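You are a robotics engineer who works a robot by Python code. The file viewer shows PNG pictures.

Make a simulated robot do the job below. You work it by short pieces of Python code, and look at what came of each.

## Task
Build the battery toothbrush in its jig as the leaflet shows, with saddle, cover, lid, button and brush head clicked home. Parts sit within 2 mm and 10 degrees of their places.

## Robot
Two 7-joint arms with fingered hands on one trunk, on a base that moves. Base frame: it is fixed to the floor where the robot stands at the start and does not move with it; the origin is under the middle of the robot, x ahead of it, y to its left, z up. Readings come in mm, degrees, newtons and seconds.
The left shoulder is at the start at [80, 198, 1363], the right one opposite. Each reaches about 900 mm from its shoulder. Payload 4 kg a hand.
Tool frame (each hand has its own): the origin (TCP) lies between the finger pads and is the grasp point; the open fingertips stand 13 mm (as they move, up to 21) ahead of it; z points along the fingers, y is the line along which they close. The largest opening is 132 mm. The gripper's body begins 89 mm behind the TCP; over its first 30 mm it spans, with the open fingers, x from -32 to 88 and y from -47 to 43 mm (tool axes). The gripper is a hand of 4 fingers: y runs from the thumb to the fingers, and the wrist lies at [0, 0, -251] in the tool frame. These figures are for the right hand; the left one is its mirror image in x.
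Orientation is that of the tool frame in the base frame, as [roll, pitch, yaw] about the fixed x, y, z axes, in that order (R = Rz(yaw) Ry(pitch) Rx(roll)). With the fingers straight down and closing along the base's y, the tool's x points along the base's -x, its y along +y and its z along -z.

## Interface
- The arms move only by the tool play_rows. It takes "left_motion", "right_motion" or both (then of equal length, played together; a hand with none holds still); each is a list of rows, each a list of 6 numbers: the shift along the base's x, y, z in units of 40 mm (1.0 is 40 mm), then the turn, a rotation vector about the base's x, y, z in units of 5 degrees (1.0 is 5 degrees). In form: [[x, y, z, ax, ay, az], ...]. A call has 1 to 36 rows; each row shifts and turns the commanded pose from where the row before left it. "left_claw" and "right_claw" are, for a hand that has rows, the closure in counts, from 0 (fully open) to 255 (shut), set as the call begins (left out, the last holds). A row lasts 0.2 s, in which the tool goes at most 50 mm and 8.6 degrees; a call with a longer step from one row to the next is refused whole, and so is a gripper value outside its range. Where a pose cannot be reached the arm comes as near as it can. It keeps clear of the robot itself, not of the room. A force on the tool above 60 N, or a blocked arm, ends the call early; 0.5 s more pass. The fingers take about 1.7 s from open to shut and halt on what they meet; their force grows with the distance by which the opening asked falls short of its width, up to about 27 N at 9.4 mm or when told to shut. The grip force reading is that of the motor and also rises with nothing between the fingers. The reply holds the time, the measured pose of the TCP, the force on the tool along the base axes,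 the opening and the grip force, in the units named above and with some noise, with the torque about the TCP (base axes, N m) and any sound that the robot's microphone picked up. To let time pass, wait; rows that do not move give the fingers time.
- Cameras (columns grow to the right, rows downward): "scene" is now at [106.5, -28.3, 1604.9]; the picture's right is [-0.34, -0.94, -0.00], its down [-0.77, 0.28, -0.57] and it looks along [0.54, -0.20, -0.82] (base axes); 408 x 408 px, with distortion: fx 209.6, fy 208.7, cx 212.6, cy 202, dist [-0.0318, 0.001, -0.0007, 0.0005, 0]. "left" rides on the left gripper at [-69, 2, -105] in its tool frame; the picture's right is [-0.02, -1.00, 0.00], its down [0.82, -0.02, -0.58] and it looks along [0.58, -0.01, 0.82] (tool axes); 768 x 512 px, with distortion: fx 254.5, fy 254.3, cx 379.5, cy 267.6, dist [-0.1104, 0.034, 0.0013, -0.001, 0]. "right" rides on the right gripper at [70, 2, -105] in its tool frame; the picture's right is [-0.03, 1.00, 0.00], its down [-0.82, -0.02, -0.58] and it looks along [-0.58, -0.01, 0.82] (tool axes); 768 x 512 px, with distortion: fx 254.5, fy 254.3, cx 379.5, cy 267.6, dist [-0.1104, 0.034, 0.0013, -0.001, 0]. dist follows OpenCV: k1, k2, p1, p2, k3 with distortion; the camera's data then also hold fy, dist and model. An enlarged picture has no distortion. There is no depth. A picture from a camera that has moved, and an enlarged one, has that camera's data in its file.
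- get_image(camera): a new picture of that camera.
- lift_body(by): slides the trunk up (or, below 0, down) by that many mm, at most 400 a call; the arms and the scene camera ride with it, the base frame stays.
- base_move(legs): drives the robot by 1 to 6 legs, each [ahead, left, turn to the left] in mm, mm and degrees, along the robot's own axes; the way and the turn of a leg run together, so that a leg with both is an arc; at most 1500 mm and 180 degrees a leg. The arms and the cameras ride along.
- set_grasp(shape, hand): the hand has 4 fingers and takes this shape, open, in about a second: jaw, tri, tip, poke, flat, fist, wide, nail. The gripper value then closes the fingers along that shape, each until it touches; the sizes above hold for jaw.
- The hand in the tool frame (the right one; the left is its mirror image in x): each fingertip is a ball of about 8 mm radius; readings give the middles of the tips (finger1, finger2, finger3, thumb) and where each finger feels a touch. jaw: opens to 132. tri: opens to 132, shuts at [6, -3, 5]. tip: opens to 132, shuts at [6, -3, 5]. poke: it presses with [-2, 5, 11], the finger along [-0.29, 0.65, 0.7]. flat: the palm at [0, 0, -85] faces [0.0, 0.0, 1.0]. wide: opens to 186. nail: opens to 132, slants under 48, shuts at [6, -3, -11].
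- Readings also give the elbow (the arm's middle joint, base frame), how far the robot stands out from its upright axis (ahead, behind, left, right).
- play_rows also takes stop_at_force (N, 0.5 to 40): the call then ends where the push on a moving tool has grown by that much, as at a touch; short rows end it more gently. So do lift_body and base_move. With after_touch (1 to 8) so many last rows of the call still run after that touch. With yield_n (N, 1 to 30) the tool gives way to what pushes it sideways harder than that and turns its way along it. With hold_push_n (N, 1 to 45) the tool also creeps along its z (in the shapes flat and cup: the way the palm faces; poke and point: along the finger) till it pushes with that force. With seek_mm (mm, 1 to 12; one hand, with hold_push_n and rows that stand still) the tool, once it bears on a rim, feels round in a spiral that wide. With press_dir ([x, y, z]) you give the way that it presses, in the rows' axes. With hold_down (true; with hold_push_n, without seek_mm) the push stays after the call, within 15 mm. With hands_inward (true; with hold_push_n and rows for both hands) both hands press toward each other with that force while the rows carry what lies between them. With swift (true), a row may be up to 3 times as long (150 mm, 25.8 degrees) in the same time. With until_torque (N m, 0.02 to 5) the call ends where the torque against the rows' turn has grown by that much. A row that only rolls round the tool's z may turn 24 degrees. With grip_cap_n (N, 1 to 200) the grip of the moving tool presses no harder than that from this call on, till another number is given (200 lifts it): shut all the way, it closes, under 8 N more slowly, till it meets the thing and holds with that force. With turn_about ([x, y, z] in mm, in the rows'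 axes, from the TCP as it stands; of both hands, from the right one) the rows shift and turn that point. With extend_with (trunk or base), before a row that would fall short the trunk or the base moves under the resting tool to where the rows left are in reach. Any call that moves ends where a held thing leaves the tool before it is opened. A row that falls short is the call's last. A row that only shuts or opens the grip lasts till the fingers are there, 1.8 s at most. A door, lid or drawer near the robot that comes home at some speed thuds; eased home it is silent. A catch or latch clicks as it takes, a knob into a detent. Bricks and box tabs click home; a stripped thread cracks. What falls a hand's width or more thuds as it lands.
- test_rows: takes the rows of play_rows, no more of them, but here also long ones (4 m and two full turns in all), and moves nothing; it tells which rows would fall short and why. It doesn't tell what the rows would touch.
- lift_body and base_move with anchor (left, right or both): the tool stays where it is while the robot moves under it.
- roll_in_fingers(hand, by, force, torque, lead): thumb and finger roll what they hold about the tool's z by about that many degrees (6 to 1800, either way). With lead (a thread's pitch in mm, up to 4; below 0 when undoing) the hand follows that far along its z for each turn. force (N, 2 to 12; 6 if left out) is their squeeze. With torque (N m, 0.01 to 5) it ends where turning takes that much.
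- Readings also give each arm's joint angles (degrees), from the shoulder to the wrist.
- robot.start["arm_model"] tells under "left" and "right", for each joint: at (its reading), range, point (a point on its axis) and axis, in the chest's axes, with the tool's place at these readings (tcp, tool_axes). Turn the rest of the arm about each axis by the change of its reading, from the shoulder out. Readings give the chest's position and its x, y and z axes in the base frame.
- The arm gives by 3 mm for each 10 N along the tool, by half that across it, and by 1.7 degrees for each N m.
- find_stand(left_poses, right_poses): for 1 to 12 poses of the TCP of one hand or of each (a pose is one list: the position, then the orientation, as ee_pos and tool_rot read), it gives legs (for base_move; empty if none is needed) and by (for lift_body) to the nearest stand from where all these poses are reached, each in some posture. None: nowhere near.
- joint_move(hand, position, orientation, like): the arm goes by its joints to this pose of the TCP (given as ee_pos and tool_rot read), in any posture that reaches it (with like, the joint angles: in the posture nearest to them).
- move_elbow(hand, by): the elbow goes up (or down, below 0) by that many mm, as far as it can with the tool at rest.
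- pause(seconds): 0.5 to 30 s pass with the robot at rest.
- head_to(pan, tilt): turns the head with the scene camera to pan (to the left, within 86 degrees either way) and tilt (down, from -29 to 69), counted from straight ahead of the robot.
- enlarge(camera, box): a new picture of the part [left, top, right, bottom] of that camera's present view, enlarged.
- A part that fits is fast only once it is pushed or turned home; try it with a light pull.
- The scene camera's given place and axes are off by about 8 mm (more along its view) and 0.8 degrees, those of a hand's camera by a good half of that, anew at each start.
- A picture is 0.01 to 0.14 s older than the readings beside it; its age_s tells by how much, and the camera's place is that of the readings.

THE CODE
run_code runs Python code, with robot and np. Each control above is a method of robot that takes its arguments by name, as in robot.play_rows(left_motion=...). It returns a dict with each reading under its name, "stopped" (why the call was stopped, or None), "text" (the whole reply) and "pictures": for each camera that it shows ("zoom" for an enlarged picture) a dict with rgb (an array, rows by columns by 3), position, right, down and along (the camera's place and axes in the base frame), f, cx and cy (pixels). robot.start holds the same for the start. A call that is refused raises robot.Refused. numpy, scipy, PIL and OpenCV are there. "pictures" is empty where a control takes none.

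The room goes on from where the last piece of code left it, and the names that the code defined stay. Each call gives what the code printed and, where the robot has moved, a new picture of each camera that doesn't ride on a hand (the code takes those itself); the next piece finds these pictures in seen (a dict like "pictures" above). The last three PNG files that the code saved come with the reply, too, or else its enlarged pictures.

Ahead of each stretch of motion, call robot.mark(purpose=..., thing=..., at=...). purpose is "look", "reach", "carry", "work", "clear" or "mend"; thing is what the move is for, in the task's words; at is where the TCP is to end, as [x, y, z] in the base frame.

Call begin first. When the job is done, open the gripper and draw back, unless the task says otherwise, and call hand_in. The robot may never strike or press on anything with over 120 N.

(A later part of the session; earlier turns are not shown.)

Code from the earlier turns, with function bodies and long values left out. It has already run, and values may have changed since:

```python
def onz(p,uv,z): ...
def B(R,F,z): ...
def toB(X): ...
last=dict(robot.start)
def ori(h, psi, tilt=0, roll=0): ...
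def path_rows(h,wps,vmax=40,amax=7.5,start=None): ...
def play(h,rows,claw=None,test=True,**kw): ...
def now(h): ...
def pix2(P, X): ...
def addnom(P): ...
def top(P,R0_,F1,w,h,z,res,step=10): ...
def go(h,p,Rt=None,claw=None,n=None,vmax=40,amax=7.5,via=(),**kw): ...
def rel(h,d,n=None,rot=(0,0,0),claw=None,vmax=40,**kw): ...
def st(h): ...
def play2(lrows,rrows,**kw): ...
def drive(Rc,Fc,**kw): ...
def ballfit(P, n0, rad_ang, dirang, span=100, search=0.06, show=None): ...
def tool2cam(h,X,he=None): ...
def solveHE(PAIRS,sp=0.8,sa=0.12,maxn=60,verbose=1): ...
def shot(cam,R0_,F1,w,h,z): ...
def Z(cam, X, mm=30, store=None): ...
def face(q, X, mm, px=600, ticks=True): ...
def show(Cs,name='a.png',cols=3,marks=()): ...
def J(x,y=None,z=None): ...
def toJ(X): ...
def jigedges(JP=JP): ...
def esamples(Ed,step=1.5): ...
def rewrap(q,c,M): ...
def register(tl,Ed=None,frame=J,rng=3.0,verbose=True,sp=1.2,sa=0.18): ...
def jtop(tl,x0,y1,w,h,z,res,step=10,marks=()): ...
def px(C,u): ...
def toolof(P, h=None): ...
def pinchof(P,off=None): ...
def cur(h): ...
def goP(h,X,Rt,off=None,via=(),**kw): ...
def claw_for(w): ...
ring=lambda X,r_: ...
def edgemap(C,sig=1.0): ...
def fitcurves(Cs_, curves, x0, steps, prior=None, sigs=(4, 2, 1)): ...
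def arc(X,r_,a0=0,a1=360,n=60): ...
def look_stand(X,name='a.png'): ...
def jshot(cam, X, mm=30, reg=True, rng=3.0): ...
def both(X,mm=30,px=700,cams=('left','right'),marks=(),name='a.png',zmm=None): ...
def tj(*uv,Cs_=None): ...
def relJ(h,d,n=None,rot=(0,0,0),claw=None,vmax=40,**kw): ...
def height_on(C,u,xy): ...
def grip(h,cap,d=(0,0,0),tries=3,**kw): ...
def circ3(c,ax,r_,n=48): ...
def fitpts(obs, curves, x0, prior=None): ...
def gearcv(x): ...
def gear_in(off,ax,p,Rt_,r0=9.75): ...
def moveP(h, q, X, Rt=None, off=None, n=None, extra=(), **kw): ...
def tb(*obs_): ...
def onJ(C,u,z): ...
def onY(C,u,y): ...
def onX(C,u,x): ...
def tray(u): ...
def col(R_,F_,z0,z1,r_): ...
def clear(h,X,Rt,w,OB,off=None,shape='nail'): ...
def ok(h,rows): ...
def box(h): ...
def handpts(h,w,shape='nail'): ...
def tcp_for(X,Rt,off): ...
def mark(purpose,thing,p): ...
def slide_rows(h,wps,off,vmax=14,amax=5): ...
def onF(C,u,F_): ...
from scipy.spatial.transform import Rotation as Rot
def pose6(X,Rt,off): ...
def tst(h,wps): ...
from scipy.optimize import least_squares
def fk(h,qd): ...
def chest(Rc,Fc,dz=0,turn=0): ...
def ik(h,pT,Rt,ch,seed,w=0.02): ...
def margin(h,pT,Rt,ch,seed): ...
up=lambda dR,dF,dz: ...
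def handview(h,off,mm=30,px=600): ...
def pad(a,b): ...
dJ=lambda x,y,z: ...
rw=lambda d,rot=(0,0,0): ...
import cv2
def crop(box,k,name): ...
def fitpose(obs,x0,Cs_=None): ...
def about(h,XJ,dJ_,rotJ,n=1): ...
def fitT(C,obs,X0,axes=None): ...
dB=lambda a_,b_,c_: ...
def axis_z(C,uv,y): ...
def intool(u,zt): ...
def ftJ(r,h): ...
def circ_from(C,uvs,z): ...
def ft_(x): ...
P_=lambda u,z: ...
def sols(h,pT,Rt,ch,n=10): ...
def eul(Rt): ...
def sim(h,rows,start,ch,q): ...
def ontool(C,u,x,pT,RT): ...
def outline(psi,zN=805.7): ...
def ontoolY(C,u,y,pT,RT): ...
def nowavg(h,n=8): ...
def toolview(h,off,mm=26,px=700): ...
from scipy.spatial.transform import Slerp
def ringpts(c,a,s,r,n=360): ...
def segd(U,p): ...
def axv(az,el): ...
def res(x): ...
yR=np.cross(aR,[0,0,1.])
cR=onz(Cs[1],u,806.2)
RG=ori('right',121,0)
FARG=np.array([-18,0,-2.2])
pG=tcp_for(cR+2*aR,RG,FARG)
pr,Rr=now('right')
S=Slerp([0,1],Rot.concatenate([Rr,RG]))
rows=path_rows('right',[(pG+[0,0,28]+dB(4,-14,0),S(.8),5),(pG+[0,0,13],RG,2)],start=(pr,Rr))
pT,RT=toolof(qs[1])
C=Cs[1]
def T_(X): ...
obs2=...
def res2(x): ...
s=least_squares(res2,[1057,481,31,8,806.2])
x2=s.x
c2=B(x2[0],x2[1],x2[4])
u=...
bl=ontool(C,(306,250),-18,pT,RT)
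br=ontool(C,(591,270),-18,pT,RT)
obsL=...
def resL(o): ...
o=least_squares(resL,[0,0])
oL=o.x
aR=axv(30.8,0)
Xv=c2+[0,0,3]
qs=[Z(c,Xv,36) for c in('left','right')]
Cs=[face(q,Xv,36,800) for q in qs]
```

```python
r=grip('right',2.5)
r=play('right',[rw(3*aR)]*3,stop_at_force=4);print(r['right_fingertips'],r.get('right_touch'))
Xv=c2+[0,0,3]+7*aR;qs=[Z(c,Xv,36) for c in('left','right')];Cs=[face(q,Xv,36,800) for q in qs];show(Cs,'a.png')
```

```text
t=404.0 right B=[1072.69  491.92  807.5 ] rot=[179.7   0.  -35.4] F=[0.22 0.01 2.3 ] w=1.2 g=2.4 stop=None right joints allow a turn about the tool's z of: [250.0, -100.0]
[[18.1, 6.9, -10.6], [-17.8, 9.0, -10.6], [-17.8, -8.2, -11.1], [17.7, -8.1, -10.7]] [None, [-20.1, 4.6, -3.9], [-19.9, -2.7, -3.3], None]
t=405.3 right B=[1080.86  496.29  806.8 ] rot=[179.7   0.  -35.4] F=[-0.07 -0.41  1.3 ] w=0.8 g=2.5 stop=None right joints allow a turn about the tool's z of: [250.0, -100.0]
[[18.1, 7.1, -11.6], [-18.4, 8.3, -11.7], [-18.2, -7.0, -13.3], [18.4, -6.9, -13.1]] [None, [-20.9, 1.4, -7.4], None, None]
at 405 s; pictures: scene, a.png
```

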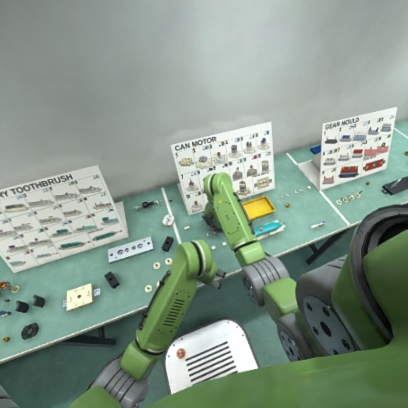

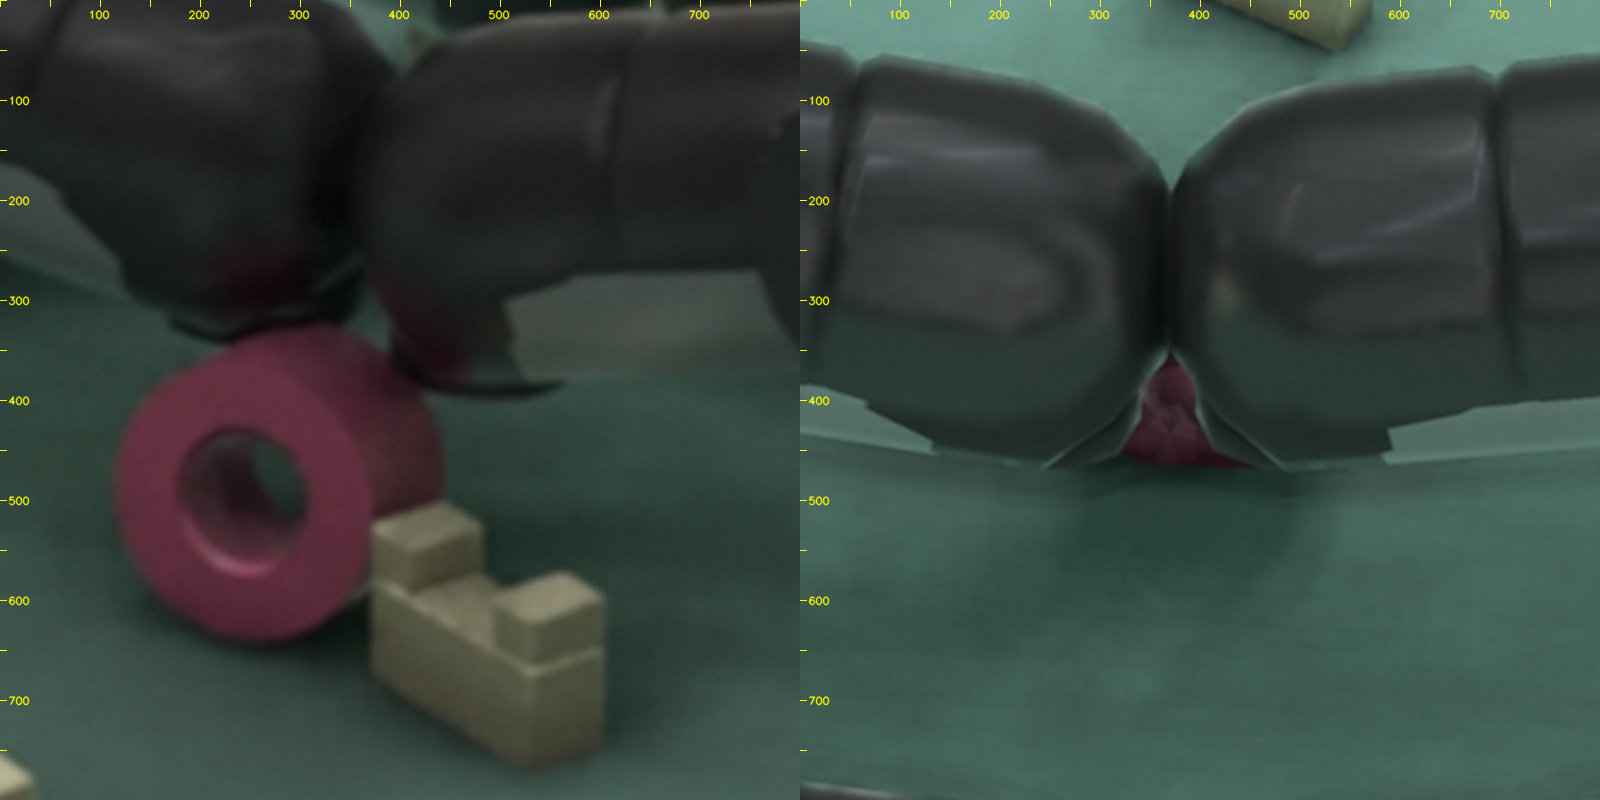

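```python
mark('mend','pink ring',now('right')[0]-3*aR)
r=play('right',[rw(-1.5*aR+[0,0,1]),rw(-1.5*aR+[0,0,.5]),rw([0,0,0])],claw=claw_for(14))
Xv=c2+[0,0,3]+3*aR;qs=[Z(c,Xv,36) for c in('left','right')];Cs=[face(q,Xv,36,800) for q in qs];show(Cs,'a.png');print(r['right_fingertips'])
```

```text
t=406.2 right B=[1078.74  493.72  807.9 ] rot=[179.7  -0.1 -35.4] F=[-0.73  0.32  0.5 ] w=12.8 g=0.0 stop=None right joints allow a turn about the tool's z of: [250.0, -100.0]
[[18.1, 15.1, -10.8], [-18.8, 15.0, -10.6], [-17.7, -15.9, -11.2], [18.8, -15.5, -10.8]]
at 406 s; pictures: scene, a.png
```

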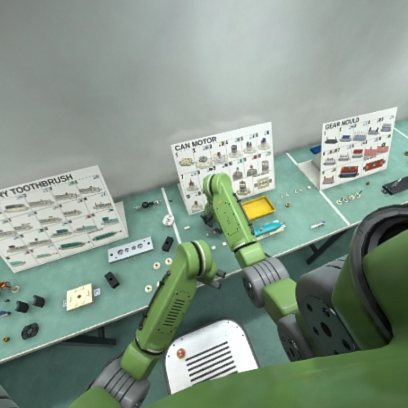

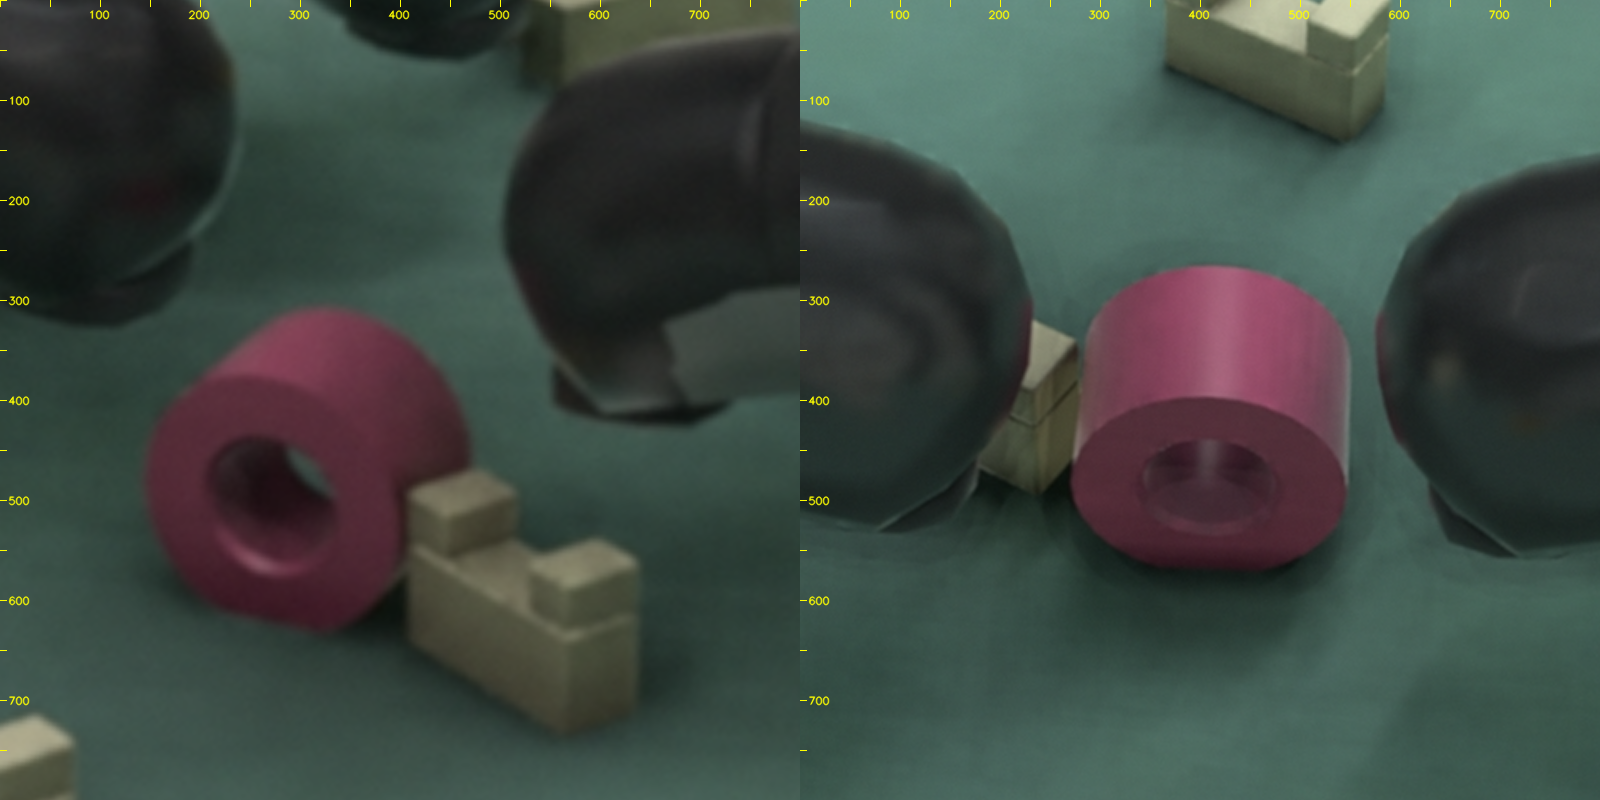

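```python
def pinkedge(C,step=6):
    im=cv2.GaussianBlur(C['rgb'],(0,0),1.2).astype(float);s=(im[...,0]-im[...,1])/(im[...,0]+im[...,1]+1)
    m=(s>0.06).astype(np.uint8);n,lab,stt,cen=cv2.connectedComponentsWithStats(m);k=1+np.argmax(stt[1:,4])
    cs=max(cv2.findContours((lab==k).astype(np.uint8),cv2.RETR_EXTERNAL,cv2.CHAIN_APPROX_NONE)[0],key=len)[::step,0].astype(float)
    c0=cs.mean(0);out=[]
    for p in cs:
        d=(p-c0)/np.linalg.norm(p-c0);q=np.clip(np.round(p+9*d).astype(int),0,im.shape[0]-1);px=im[q[1],q[0]]
        if px[1]>px[0]*1.22 and px[1]>38: out.append(p)
    return np.array(out)
def sil(C,c,a,L=8.1,r=6.25):
    U=np.vstack([pix2(C,ringpts(c,a,s*L/2,r,120)) for s in(1,-1)]);h=cv2.convexHull(U.astype(np.float32))[:,0].astype(float);return np.vstack([h,h[:1]])
def fitring(C,c0,az,z=None,el=0,free=False):
    E_=pinkedge(C);b=toB(c0)
    def f(x):
        U=sil(C,B(x[0],x[1],x[2]),axv(x[3],x[4]));return [segd(U,p) for p in E_]+[(x[2]-(z or b[2]))*(30 if z else .3),(x[4]-el)*(.2 if free else 30),(x[3]-az)*.3]
    s=least_squares(f,[b[0],b[1],z or b[2],az,el],loss='soft_l1',f_scale=1.5);print('ring fit',s.x.round(2),'n',len(E_),'med',np.median(s.fun).round(2));return B(*s.x[:3]),axv(*s.x[3:]),s.x
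pT,RT=toolof(qs[1]);c3,a3,x3=fitring(Cs[1],c2,31,806.4);print('in tool',T_(c3),RT.inv().apply(a3))
for u in((234,320),(278,343),(232,392)):print('post',T_(onz(Cs[1],u,807.9)).round(1))
cL,aL,xL=fitring(Cs[0],c3,31,806.4);oL=pix2(Cs[0],cL)[0]-pix2(Cs[0],c3)[0]
print('pred balls',[pix2(Cs[0],pT+RT.apply([-18,s*15.2,-11]))[0]+oL for s in(1,-1)],'r px',8*800/36)
```

```text
ring fit [1057.58  482.28  806.16   31.03    0.  ] n 89 med 0.75
in tool [-24.33  -0.53   1.09] [ 1.   -0.    0.01]
post [-28.8   7.9  -0.6]
post [-27.5   5.8  -0.6]
post [-24.3   7.7  -0.6]
ring fit [1055.52  484.76  806.35   31.1    -0.  ] n 116 med 0.87
pred balls [array([687.8 , 226.12]), array([ 71.67, 121.93])] r px 177.77777777777777
at 406 s; pictures: none, as the robot has not moved
```

```python
d=RT.apply([-1.6,-0.5,0]);d[2]=0
mark('mend','pink ring',pT+d+[0,0,-5])
r=play('right',[rw(d+[0,0,-1.5]),rw([0,0,-2]),rw([0,0,-1.5])],stop_at_force=1.5)
qs=[Z(c,Xv,36) for c in('left','right')];Cs=[face(q,Xv,36,800) for q in qs];show(Cs,'a.png')
pT,RT=toolof(qs[1]);c3,a3,x3=fitring(Cs[1],c3,31,806.3);print('in tool',T_(c3),RT.inv().apply(a3))
cL,aL,xL=fitring(Cs[0],c3,31,806.3);oL=pix2(Cs[0],cL)[0]-pix2(Cs[0],c3)[0]
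print('pred balls',[pix2(Cs[0],pT+RT.apply([-18,s*15.2,-11]))[0]+oL for s in(1,-1)])
```

```text
t=407.3 right B=[1077.44  493.75  802.7 ] rot=[179.7  -0.1 -35.4] F=[ 0.65 -0.51  0.5 ] w=13.3 g=0.0 stop=None right joints allow a turn about the tool's z of: [250.0, -100.0]
ring fit [1057.28  481.52  806.05   30.9     0.  ] n 68 med 0.65
in tool [-23.57   0.23  -3.6 ] [ 1. -0.  0.]
ring fit [1055.69  485.18  806.24   30.92    0.  ] n 114 med 0.95
pred balls [array([663.06, 324.73]), array([ 49.2 , 216.51])]
at 407 s; pictures: scene, a.png
```

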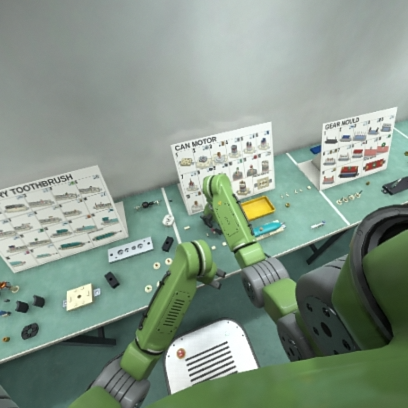

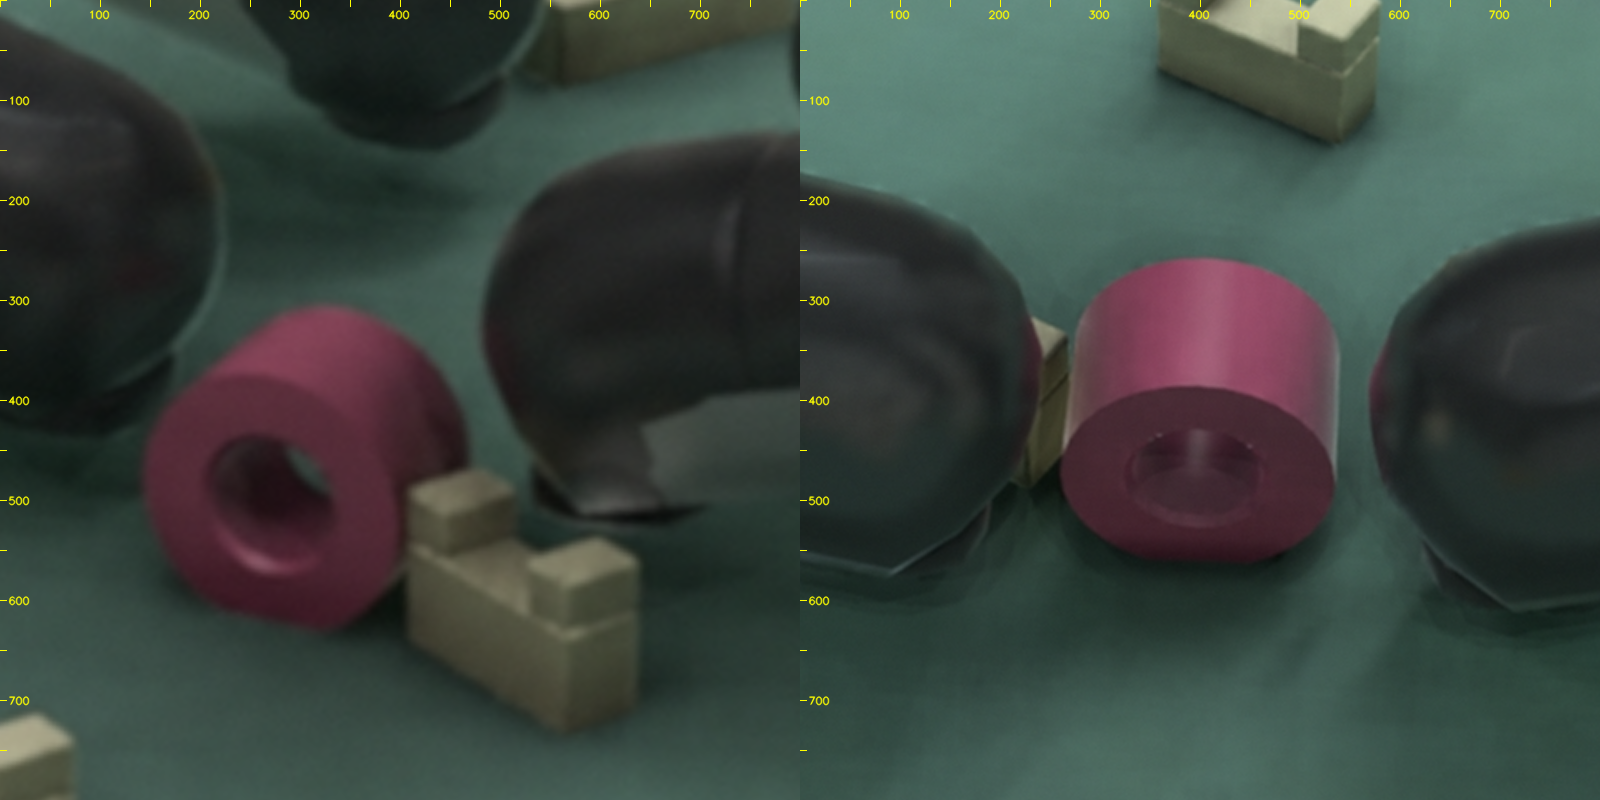

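```python
r=play('right',[rw(-0.5*aR+[0,0,-.25])]*2,stop_at_force=1.5)
r=grip('right',3)
qs=[Z(c,Xv,36) for c in('left','right')];Cs=[face(q,Xv,36,800) for q in qs];show(Cs,'a.png')
pT,RT=toolof(qs[1])
cL,aL,xL=fitring(Cs[0],c3,31,806.3,free=True)
```

```text
t=407.9 right B=[1076.37  493.57  803.1 ] rot=[179.7  -0.1 -35.4] F=[0.5  0.87 0.1 ] w=13.4 g=0.1 stop=None right joints allow a turn about the tool's z of: [250.0, -100.0]
t=409.2 right B=[1077.36  494.55  802.3 ] rot=[179.7  -0.1 -35.4] F=[ 0.4  1.9 -0.1] w=3.6 g=3.2 stop=None right joints allow a turn about the tool's z of: [250.0, -100.0]
[[18.2, 6.3, -12.0], [-18.1, 13.7, -11.3], [-17.7, -8.6, -10.5], [18.9, -7.8, -12.0]] [None, [-21.6, 9.7, -3.8], [-23.0, -4.1, -3.0], None]
ring fit [1056.42  483.41  806.27   30.88    0.  ] n 52 med 1.52
at 409 s; pictures: scene, a.png
```

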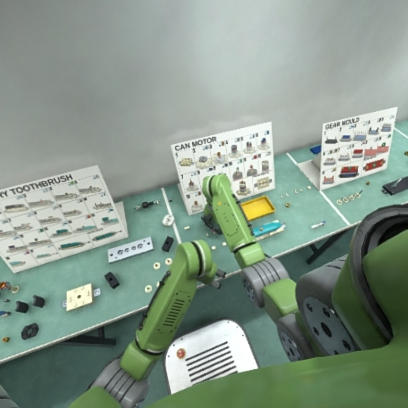

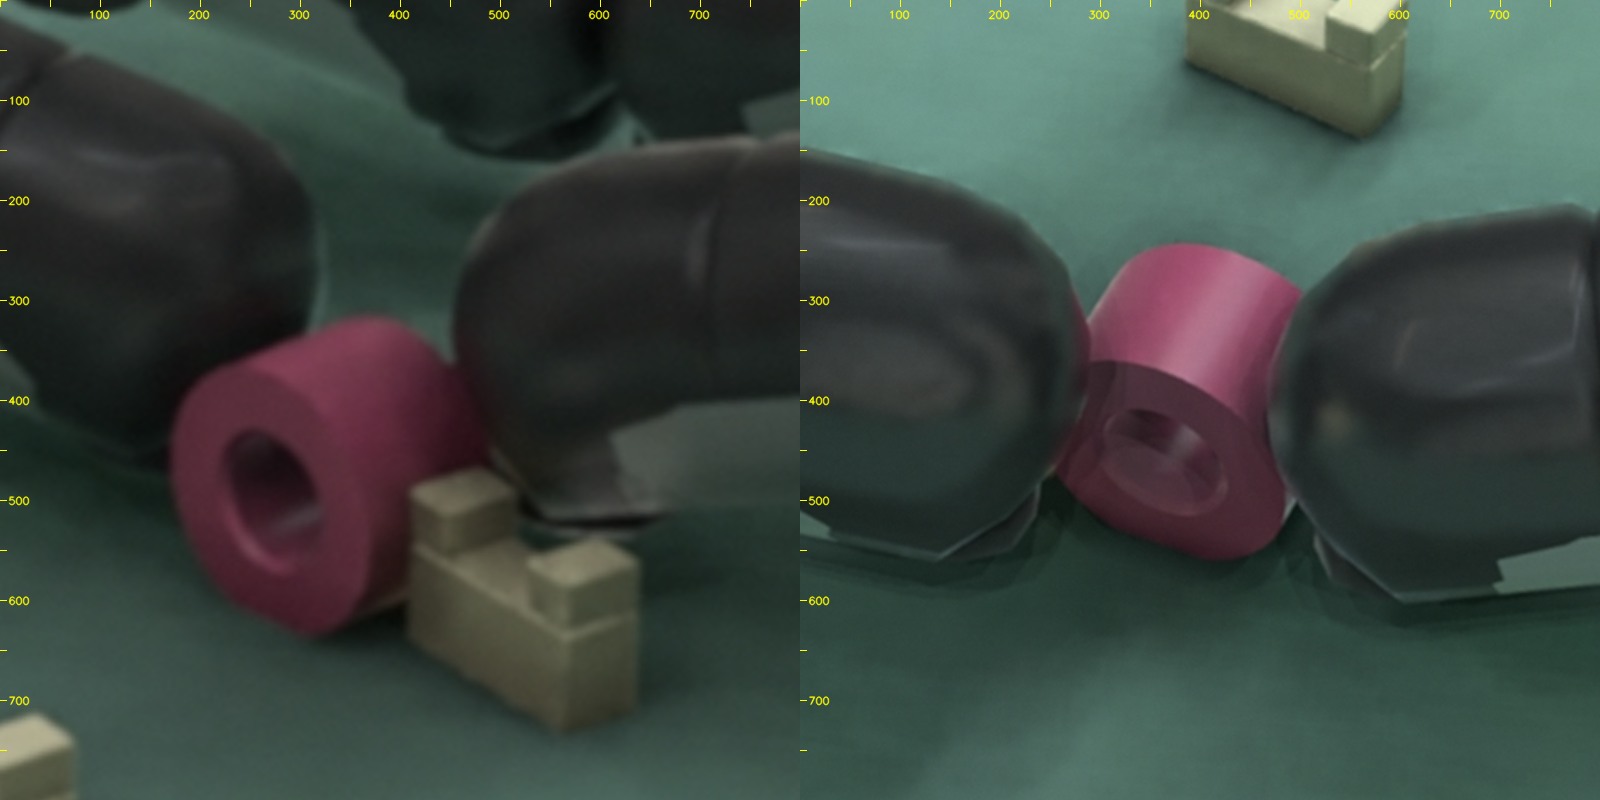

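```python
cL,aL,xL=fitring(Cs[0],c3,13,806.3)
pr,Rr=now('right');NEARG=np.array([18,0,-2.2])
c4=B(1057.5,482.6,806.3);RF=ori('right',193,0)
pH=tcp_for(c4+[0,0,15],RF,NEARG)
mark('mend','pink ring',pH)
r=play('right',[rw(0.5*aR),rw(0.5*aR)],claw=claw_for(14))
rows=path_rows('right',[(pr+aR+[0,0,13],Rr,2),(pH,RF,10)],start=(pr+aR,Rr))
r=play('right',rows);st('right')
Xv=c4+[0,0,6];qs=[Z(c,Xv,44) for c in('left','right')];Cs=[face(q,Xv,44,800) for q in qs];show(Cs,'a.png')
```

```text
ring fit [1056.2   483.79  806.31   13.      0.  ] n 52 med 0.96
t=410.4 right B=[1077.61  493.89  802.5 ] rot=[179.7  -0.1 -35.4] F=[-0.02  0.45 -0.4 ] w=13.4 g=0.0 stop=None right joints allow a turn about the tool's z of: [250.0, -100.0]
t=413.2 right B=[1060.48  463.09  818.9 ] rot=[179.9   0.1  36.9] F=[ 0.24  0.55 -0.4 ] w=13.4 g=0.0 stop=None right joints allow a turn about the tool's z of: [330.0, -30.0]
right TCP [1061.86  463.2   818.99] psi,tilt,roll [-167.      0.08   -0.  ]
at 413 s; pictures: scene, a.png
```

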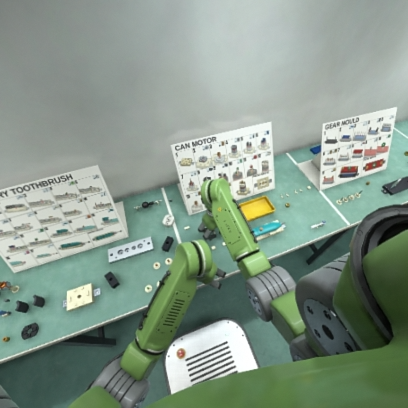

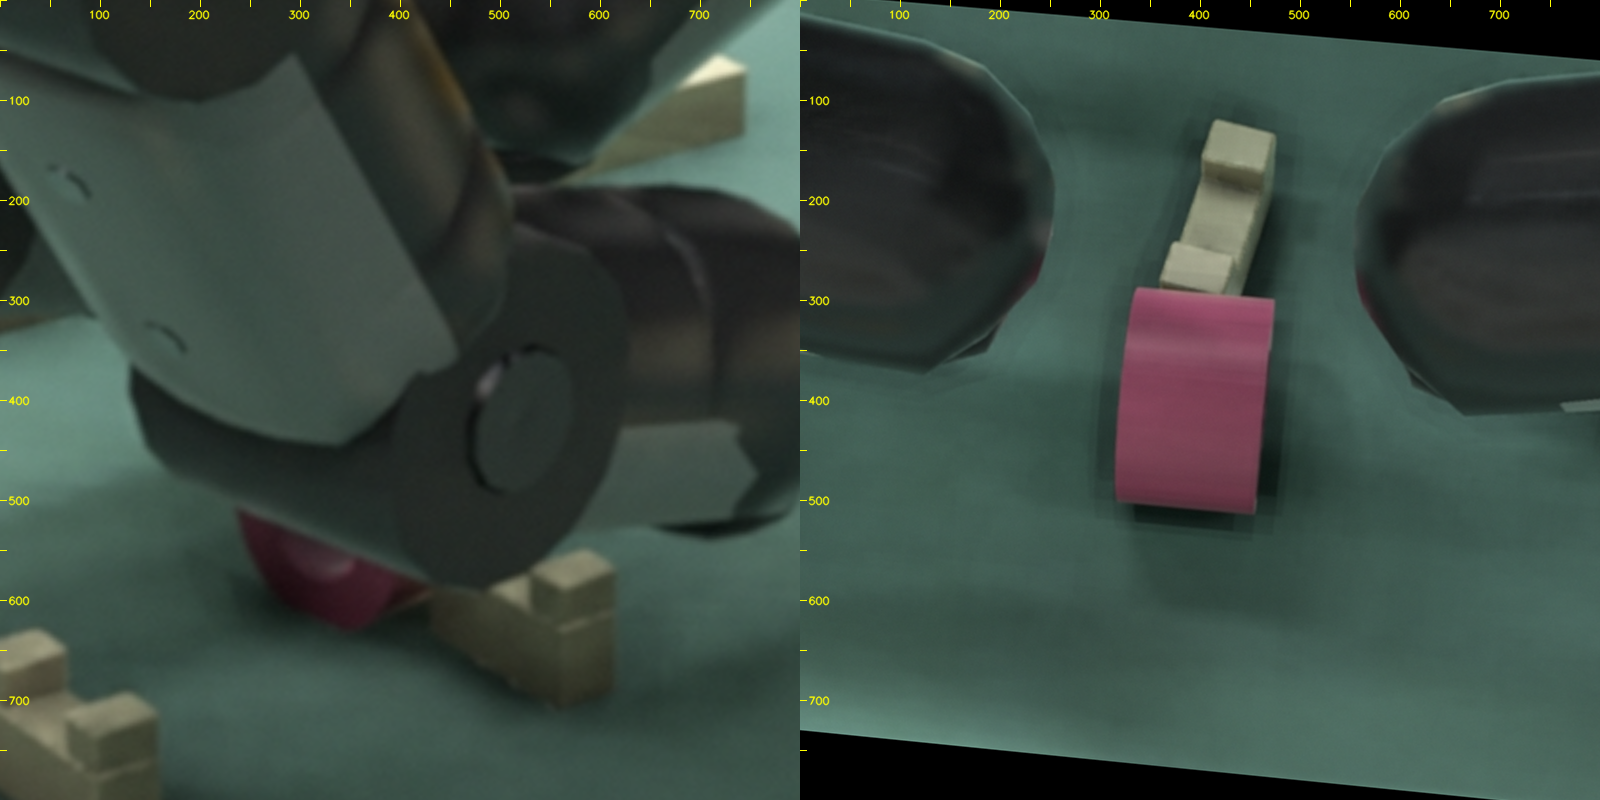

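```python
pT,RT=toolof(qs[1]);c4,a4,x4=fitring(Cs[1],c4,13,806.3);t4=T_(c4);print('in tool',t4,RT.inv().apply(a4))
d=RT.apply(t4-np.array([18,0,1.6]));print(toB(d))
mark('mend','pink ring',pT+d)
r=play('right',[rw([d[0],d[1],d[2]+6]),rw([0,0,-4]),rw([0,0,-2])],stop_at_force=1.5)
Xv=c4+[0,0,3];qs=[Z(c,Xv,36) for c in('left','right')];Cs=[face(q,Xv,36,800) for q in qs];show(Cs,'a.png')
pT,RT=toolof(qs[1]);c4,a4,x4=fitring(Cs[1],c4,13,806.3);t4=T_(c4);print('in tool',t4,RT.inv().apply(a4))
```

```text
ring fit [1058.51  480.07  806.27   12.2     0.  ] n 74 med 0.63
in tool [17.21  0.53 12.7 ] [-0.01  1.   -0.  ]
[  0.7   -0.67 -11.1 ]
t=414.3 right B=[1061.12  462.81  807.4 ] rot=[-180.     0.2   36.6] F=[ 0.69 -0.42 -0.2 ] w=13.4 g=0.0 stop=None right joints allow a turn about the tool's z of: [320.0, -30.0]
ring fit [1057.19  479.98  806.35   13.     -0.  ] n 87 med 1.5
in tool [18.27 -0.83  1.72] [ 0.  1. -0.]
at 414 s; pictures: scene, a.png
```

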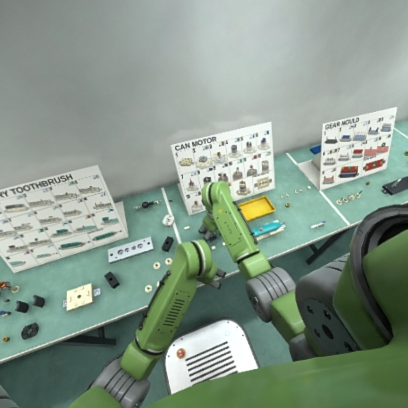

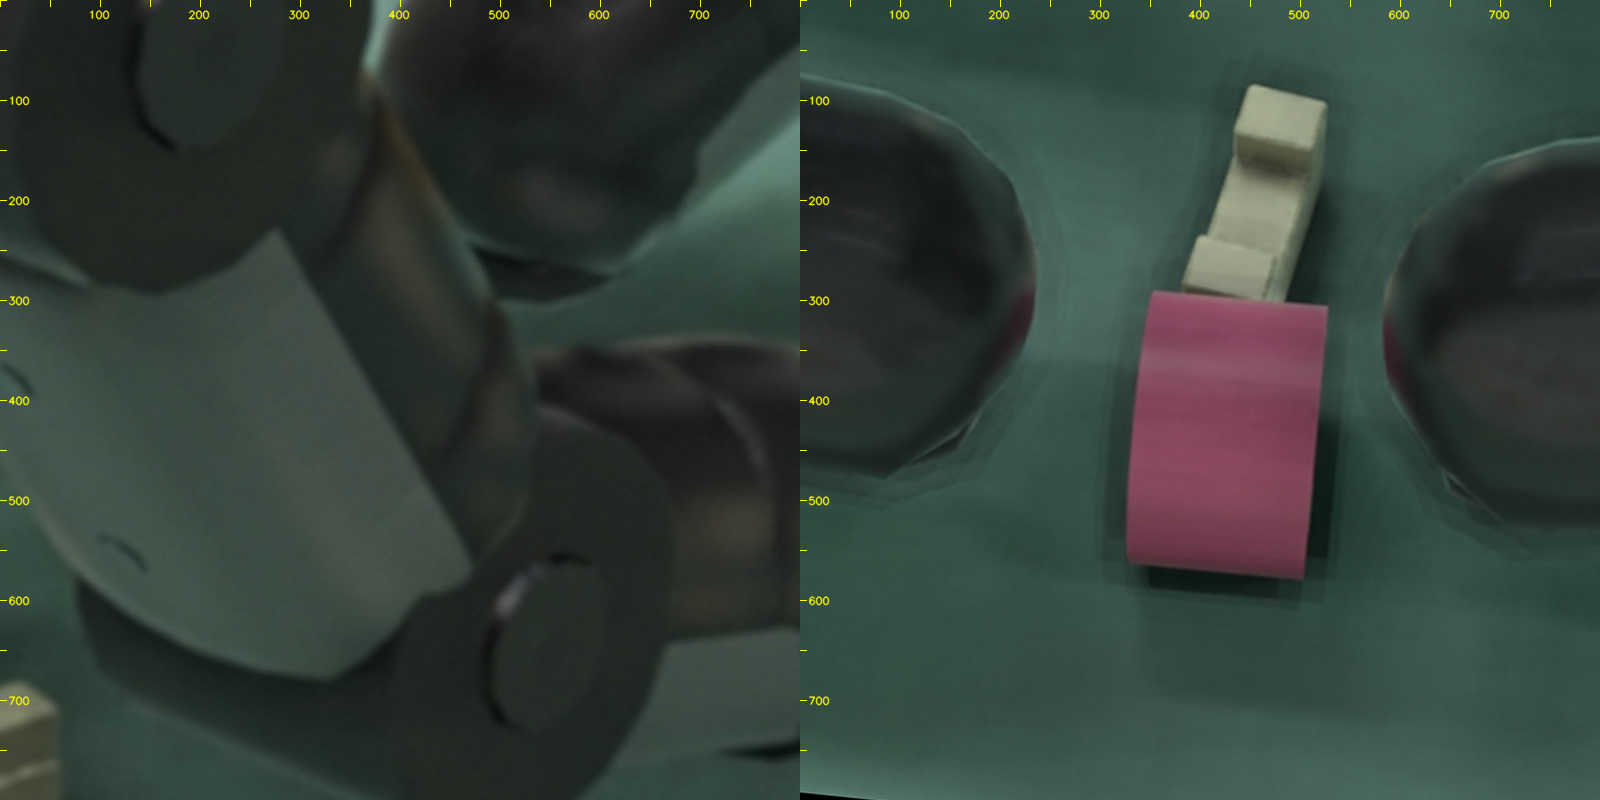

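```python
d=RT.apply([0,-0.7,0.3])
r=play('right',[rw(d)])
r=grip('right',4)
V0=toolview('right',NEARG,30)
away=dB(-0.21,0.98,0)
r=play('right',[rw(0.8*away+[0,0,1.2]),rw(0.4*away+[0,0,1.0])],stop_at_force=3);print(r['right_fingertips'],r.get('right_touch'))
V1=toolview('right',NEARG,30);show([V0,V1],'a.png')
```

```text
t=414.6 right B=[1060.99  462.76  807.5 ] rot=[-180.     0.2   36.6] F=[ 0.3  -0.57 -0.2 ] w=13.4 g=0.2 stop=None right joints allow a turn about the tool's z of: [320.0, -30.0]
t=415.7 right B=[1060.58  462.83  807.2 ] rot=[-180.     0.2   36.6] F=[ 0.03  0.31 -0.3 ] w=1.4 g=4.0 stop=None right joints allow a turn about the tool's z of: [320.0, -30.0]
[[18.3, 9.2, -11.2], [-17.6, 5.3, -11.2], [-18.1, -6.8, -11.9], [19.2, -10.4, -11.0]] [[18.6, 2.7, -3.9], None, None, [18.9, -5.1, -4.8]]
t=416.5 right B=[1060.85  463.91  810.2 ] rot=[-180.     0.1   36.6] F=[ 0.94 -0.09 -0.7 ] w=0.3 g=4.5 stop=None right joints allow a turn about the tool's z of: [320.0, -30.0]
[[18.2, 8.5, -10.0], [-17.6, 5.3, -11.2], [-17.3, -6.0, -11.9], [18.9, -9.4, -11.2]] [[19.3, 3.9, -3.8], None, None, [19.0, -3.5, -2.7]]
at 417 s; pictures: scene, a.png
```

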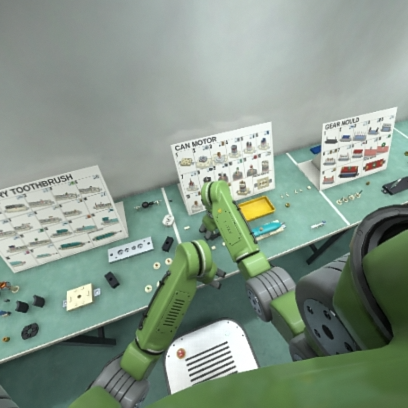

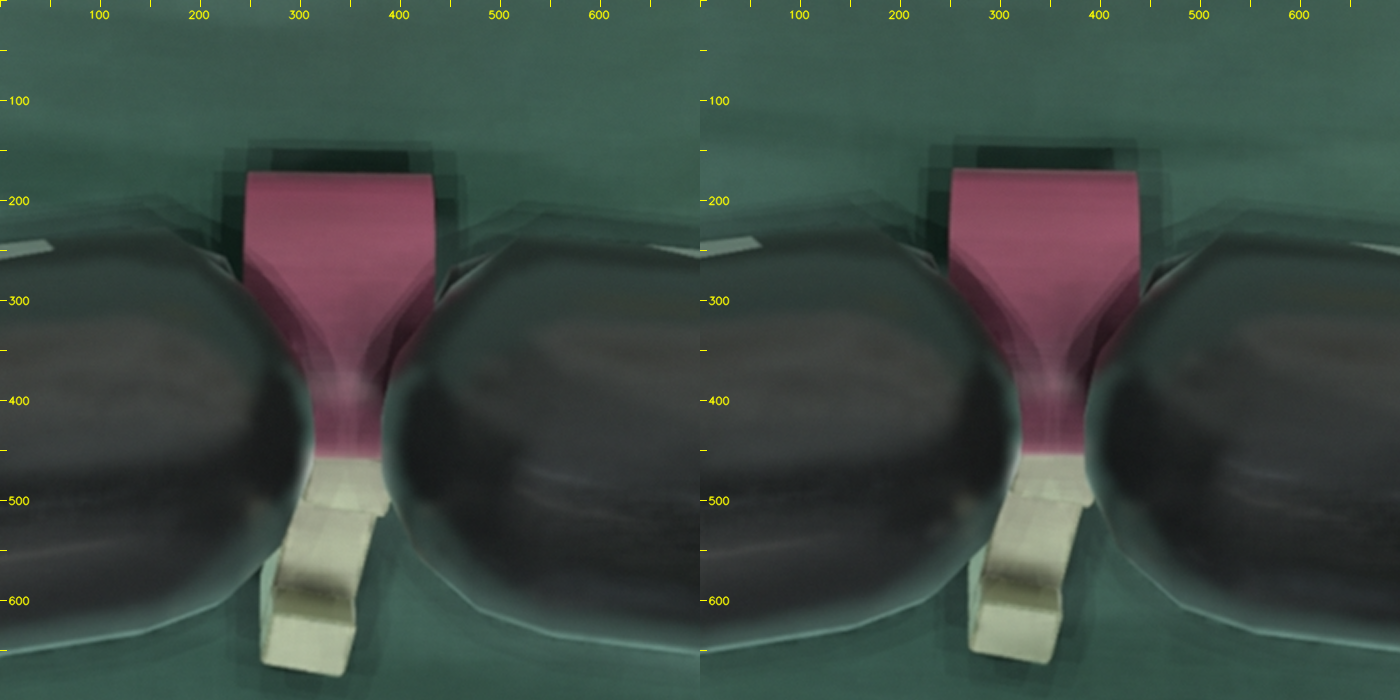

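```python
pr,Rr=now('right');Xn=pr+Rr.apply(NEARG);RS=ori('right',181,0)
pS=tcp_for(Xn+dB(30,2,0),RS,NEARG)
mark('mend','pink ring',pS+[0,0,-2])
rows=path_rows('right',[(pS,RS,4)],start=(pr,Rr))
r=play('right',rows);print(r.get('right_touch'))
r=play('right',[rw([0,0,-1.2]),rw([0,0,-.7]),rw([0,0,-.5])],stop_at_force=1);print(r.get('right_touch'))
Xv=Xn+dB(30,2,-3);qs=[Z(c,Xv,44) for c in('left','right')];Cs=[face(q,Xv,44,800) for q in qs];show(Cs,'a.png')
```

```text
t=417.9 right B=[1087.31  465.65  811.7 ] rot=[179.7   0.2  25.1] F=[-0.44  0.74 -0.3 ] w=0.3 g=3.9 stop=None right joints allow a turn about the tool's z of: [320.0, -40.0]
[[18.5, 3.9, -2.7], None, None, [18.8, -4.2, -2.8]]
t=418.8 right B=[1087.49  464.81  807.3 ] rot=[179.8   0.2  25.1] F=[ 0.07 -0.58  0.  ] w=0.3 g=3.8 stop=None right joints allow a turn about the tool's z of: [310.0, -40.0]
[[18.8, 4.2, -3.1], None, None, [19.4, -3.4, -3.2]]
at 419 s; pictures: scene, a.png
```

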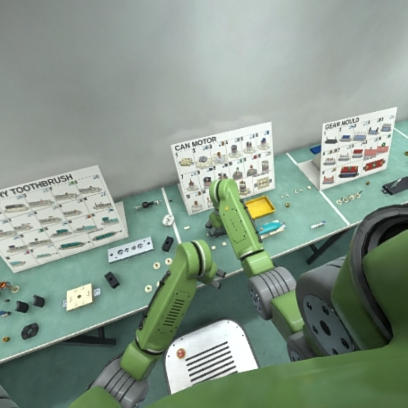

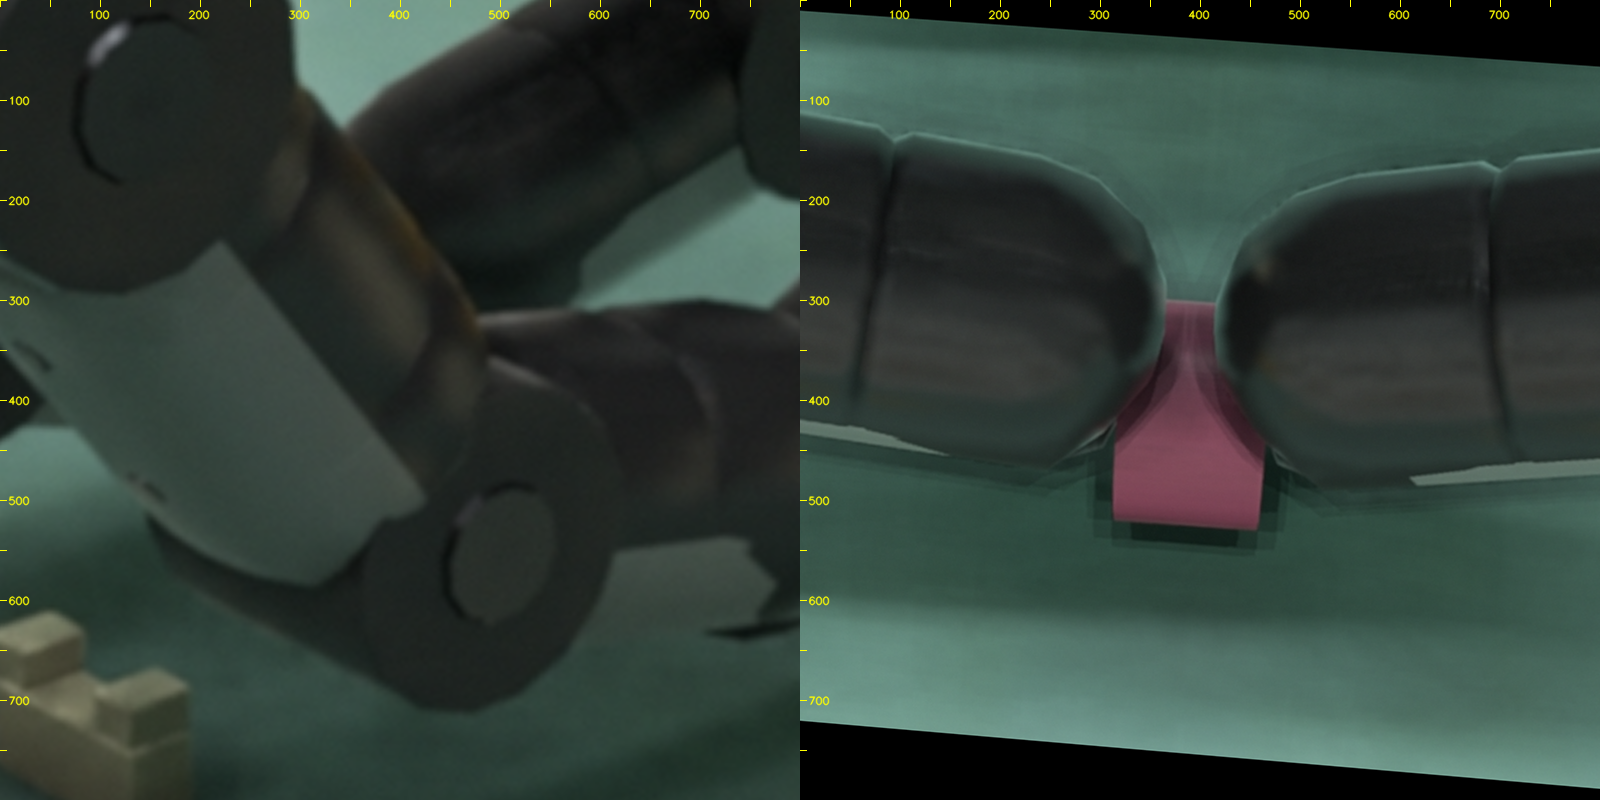

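```python
r=play('right',[rw([0,0,-.5])],stop_at_force=1)
pr,Rr=now('right');c5=pr+Rr.apply([18.3,0,1.4]);c5[2]=805.9;print(toB(c5))
r=play('right',[rw([0,0,0])]*2,claw=claw_for(14))
V0=toolview('right',NEARG,30)
RG=ori('right',91,0);aR=axv(1,0)
pH=tcp_for(c5+1.5*aR+[0,0,13],RG,FARG)
mark('mend','pink ring',pH+[0,0,-12])
rows=path_rows('right',[(pr+[0,0,8],Rr,1),(pH,RG,12)],start=(pr,Rr))
r=play('right',rows);st('right')
Xv=c5+[0,0,6];qs=[Z(c,Xv,44) for c in('left','right')];Cs=[face(q,Xv,44,800) for q in qs];show(Cs,'a.png');show([V0],'b.png')
pT,RT=toolof(qs[1]);c5,a5,x5=fitring(Cs[1],c5,1,806.0);t5=T_(c5);print('in tool',t5,RT.inv().apply(a5))
```

```text
t=419.2 right B=[1087.72  465.58  807.6 ] rot=[179.8   0.2  25.1] F=[-0.27  0.12  0.9 ] w=0.3 g=4.2 stop=None right joints allow a turn about the tool's z of: [310.0, -40.0]
[1087.16  482.49  805.9 ]
t=420.6 right B=[1087.76  465.67  807.7 ] rot=[179.8   0.1  25.1] F=[-0.89 -0.04 -0.6 ] w=13.3 g=0.0 stop=None right joints allow a turn about the tool's z of: [310.0, -40.0]
t=423.6 right B=[1107.34  484.46  816.9 ] rot=[-179.8    0.1  -65.3] F=[ 0.55 -0.24  0.6 ] w=13.3 g=0.0 stop=None right joints allow a turn about the tool's z of: [230.0, -130.0]
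right TCP [1106.75  484.58  818.16] psi,tilt,roll [90.91  0.12 -0.28]
ring fit [1086.73  483.58  805.61    1.      0.  ] n 108 med 0.81
in tool [-20.     0.74  12.59] [ 1. -0. -0.]
at 424 s; pictures: scene, a.png, b.png
```

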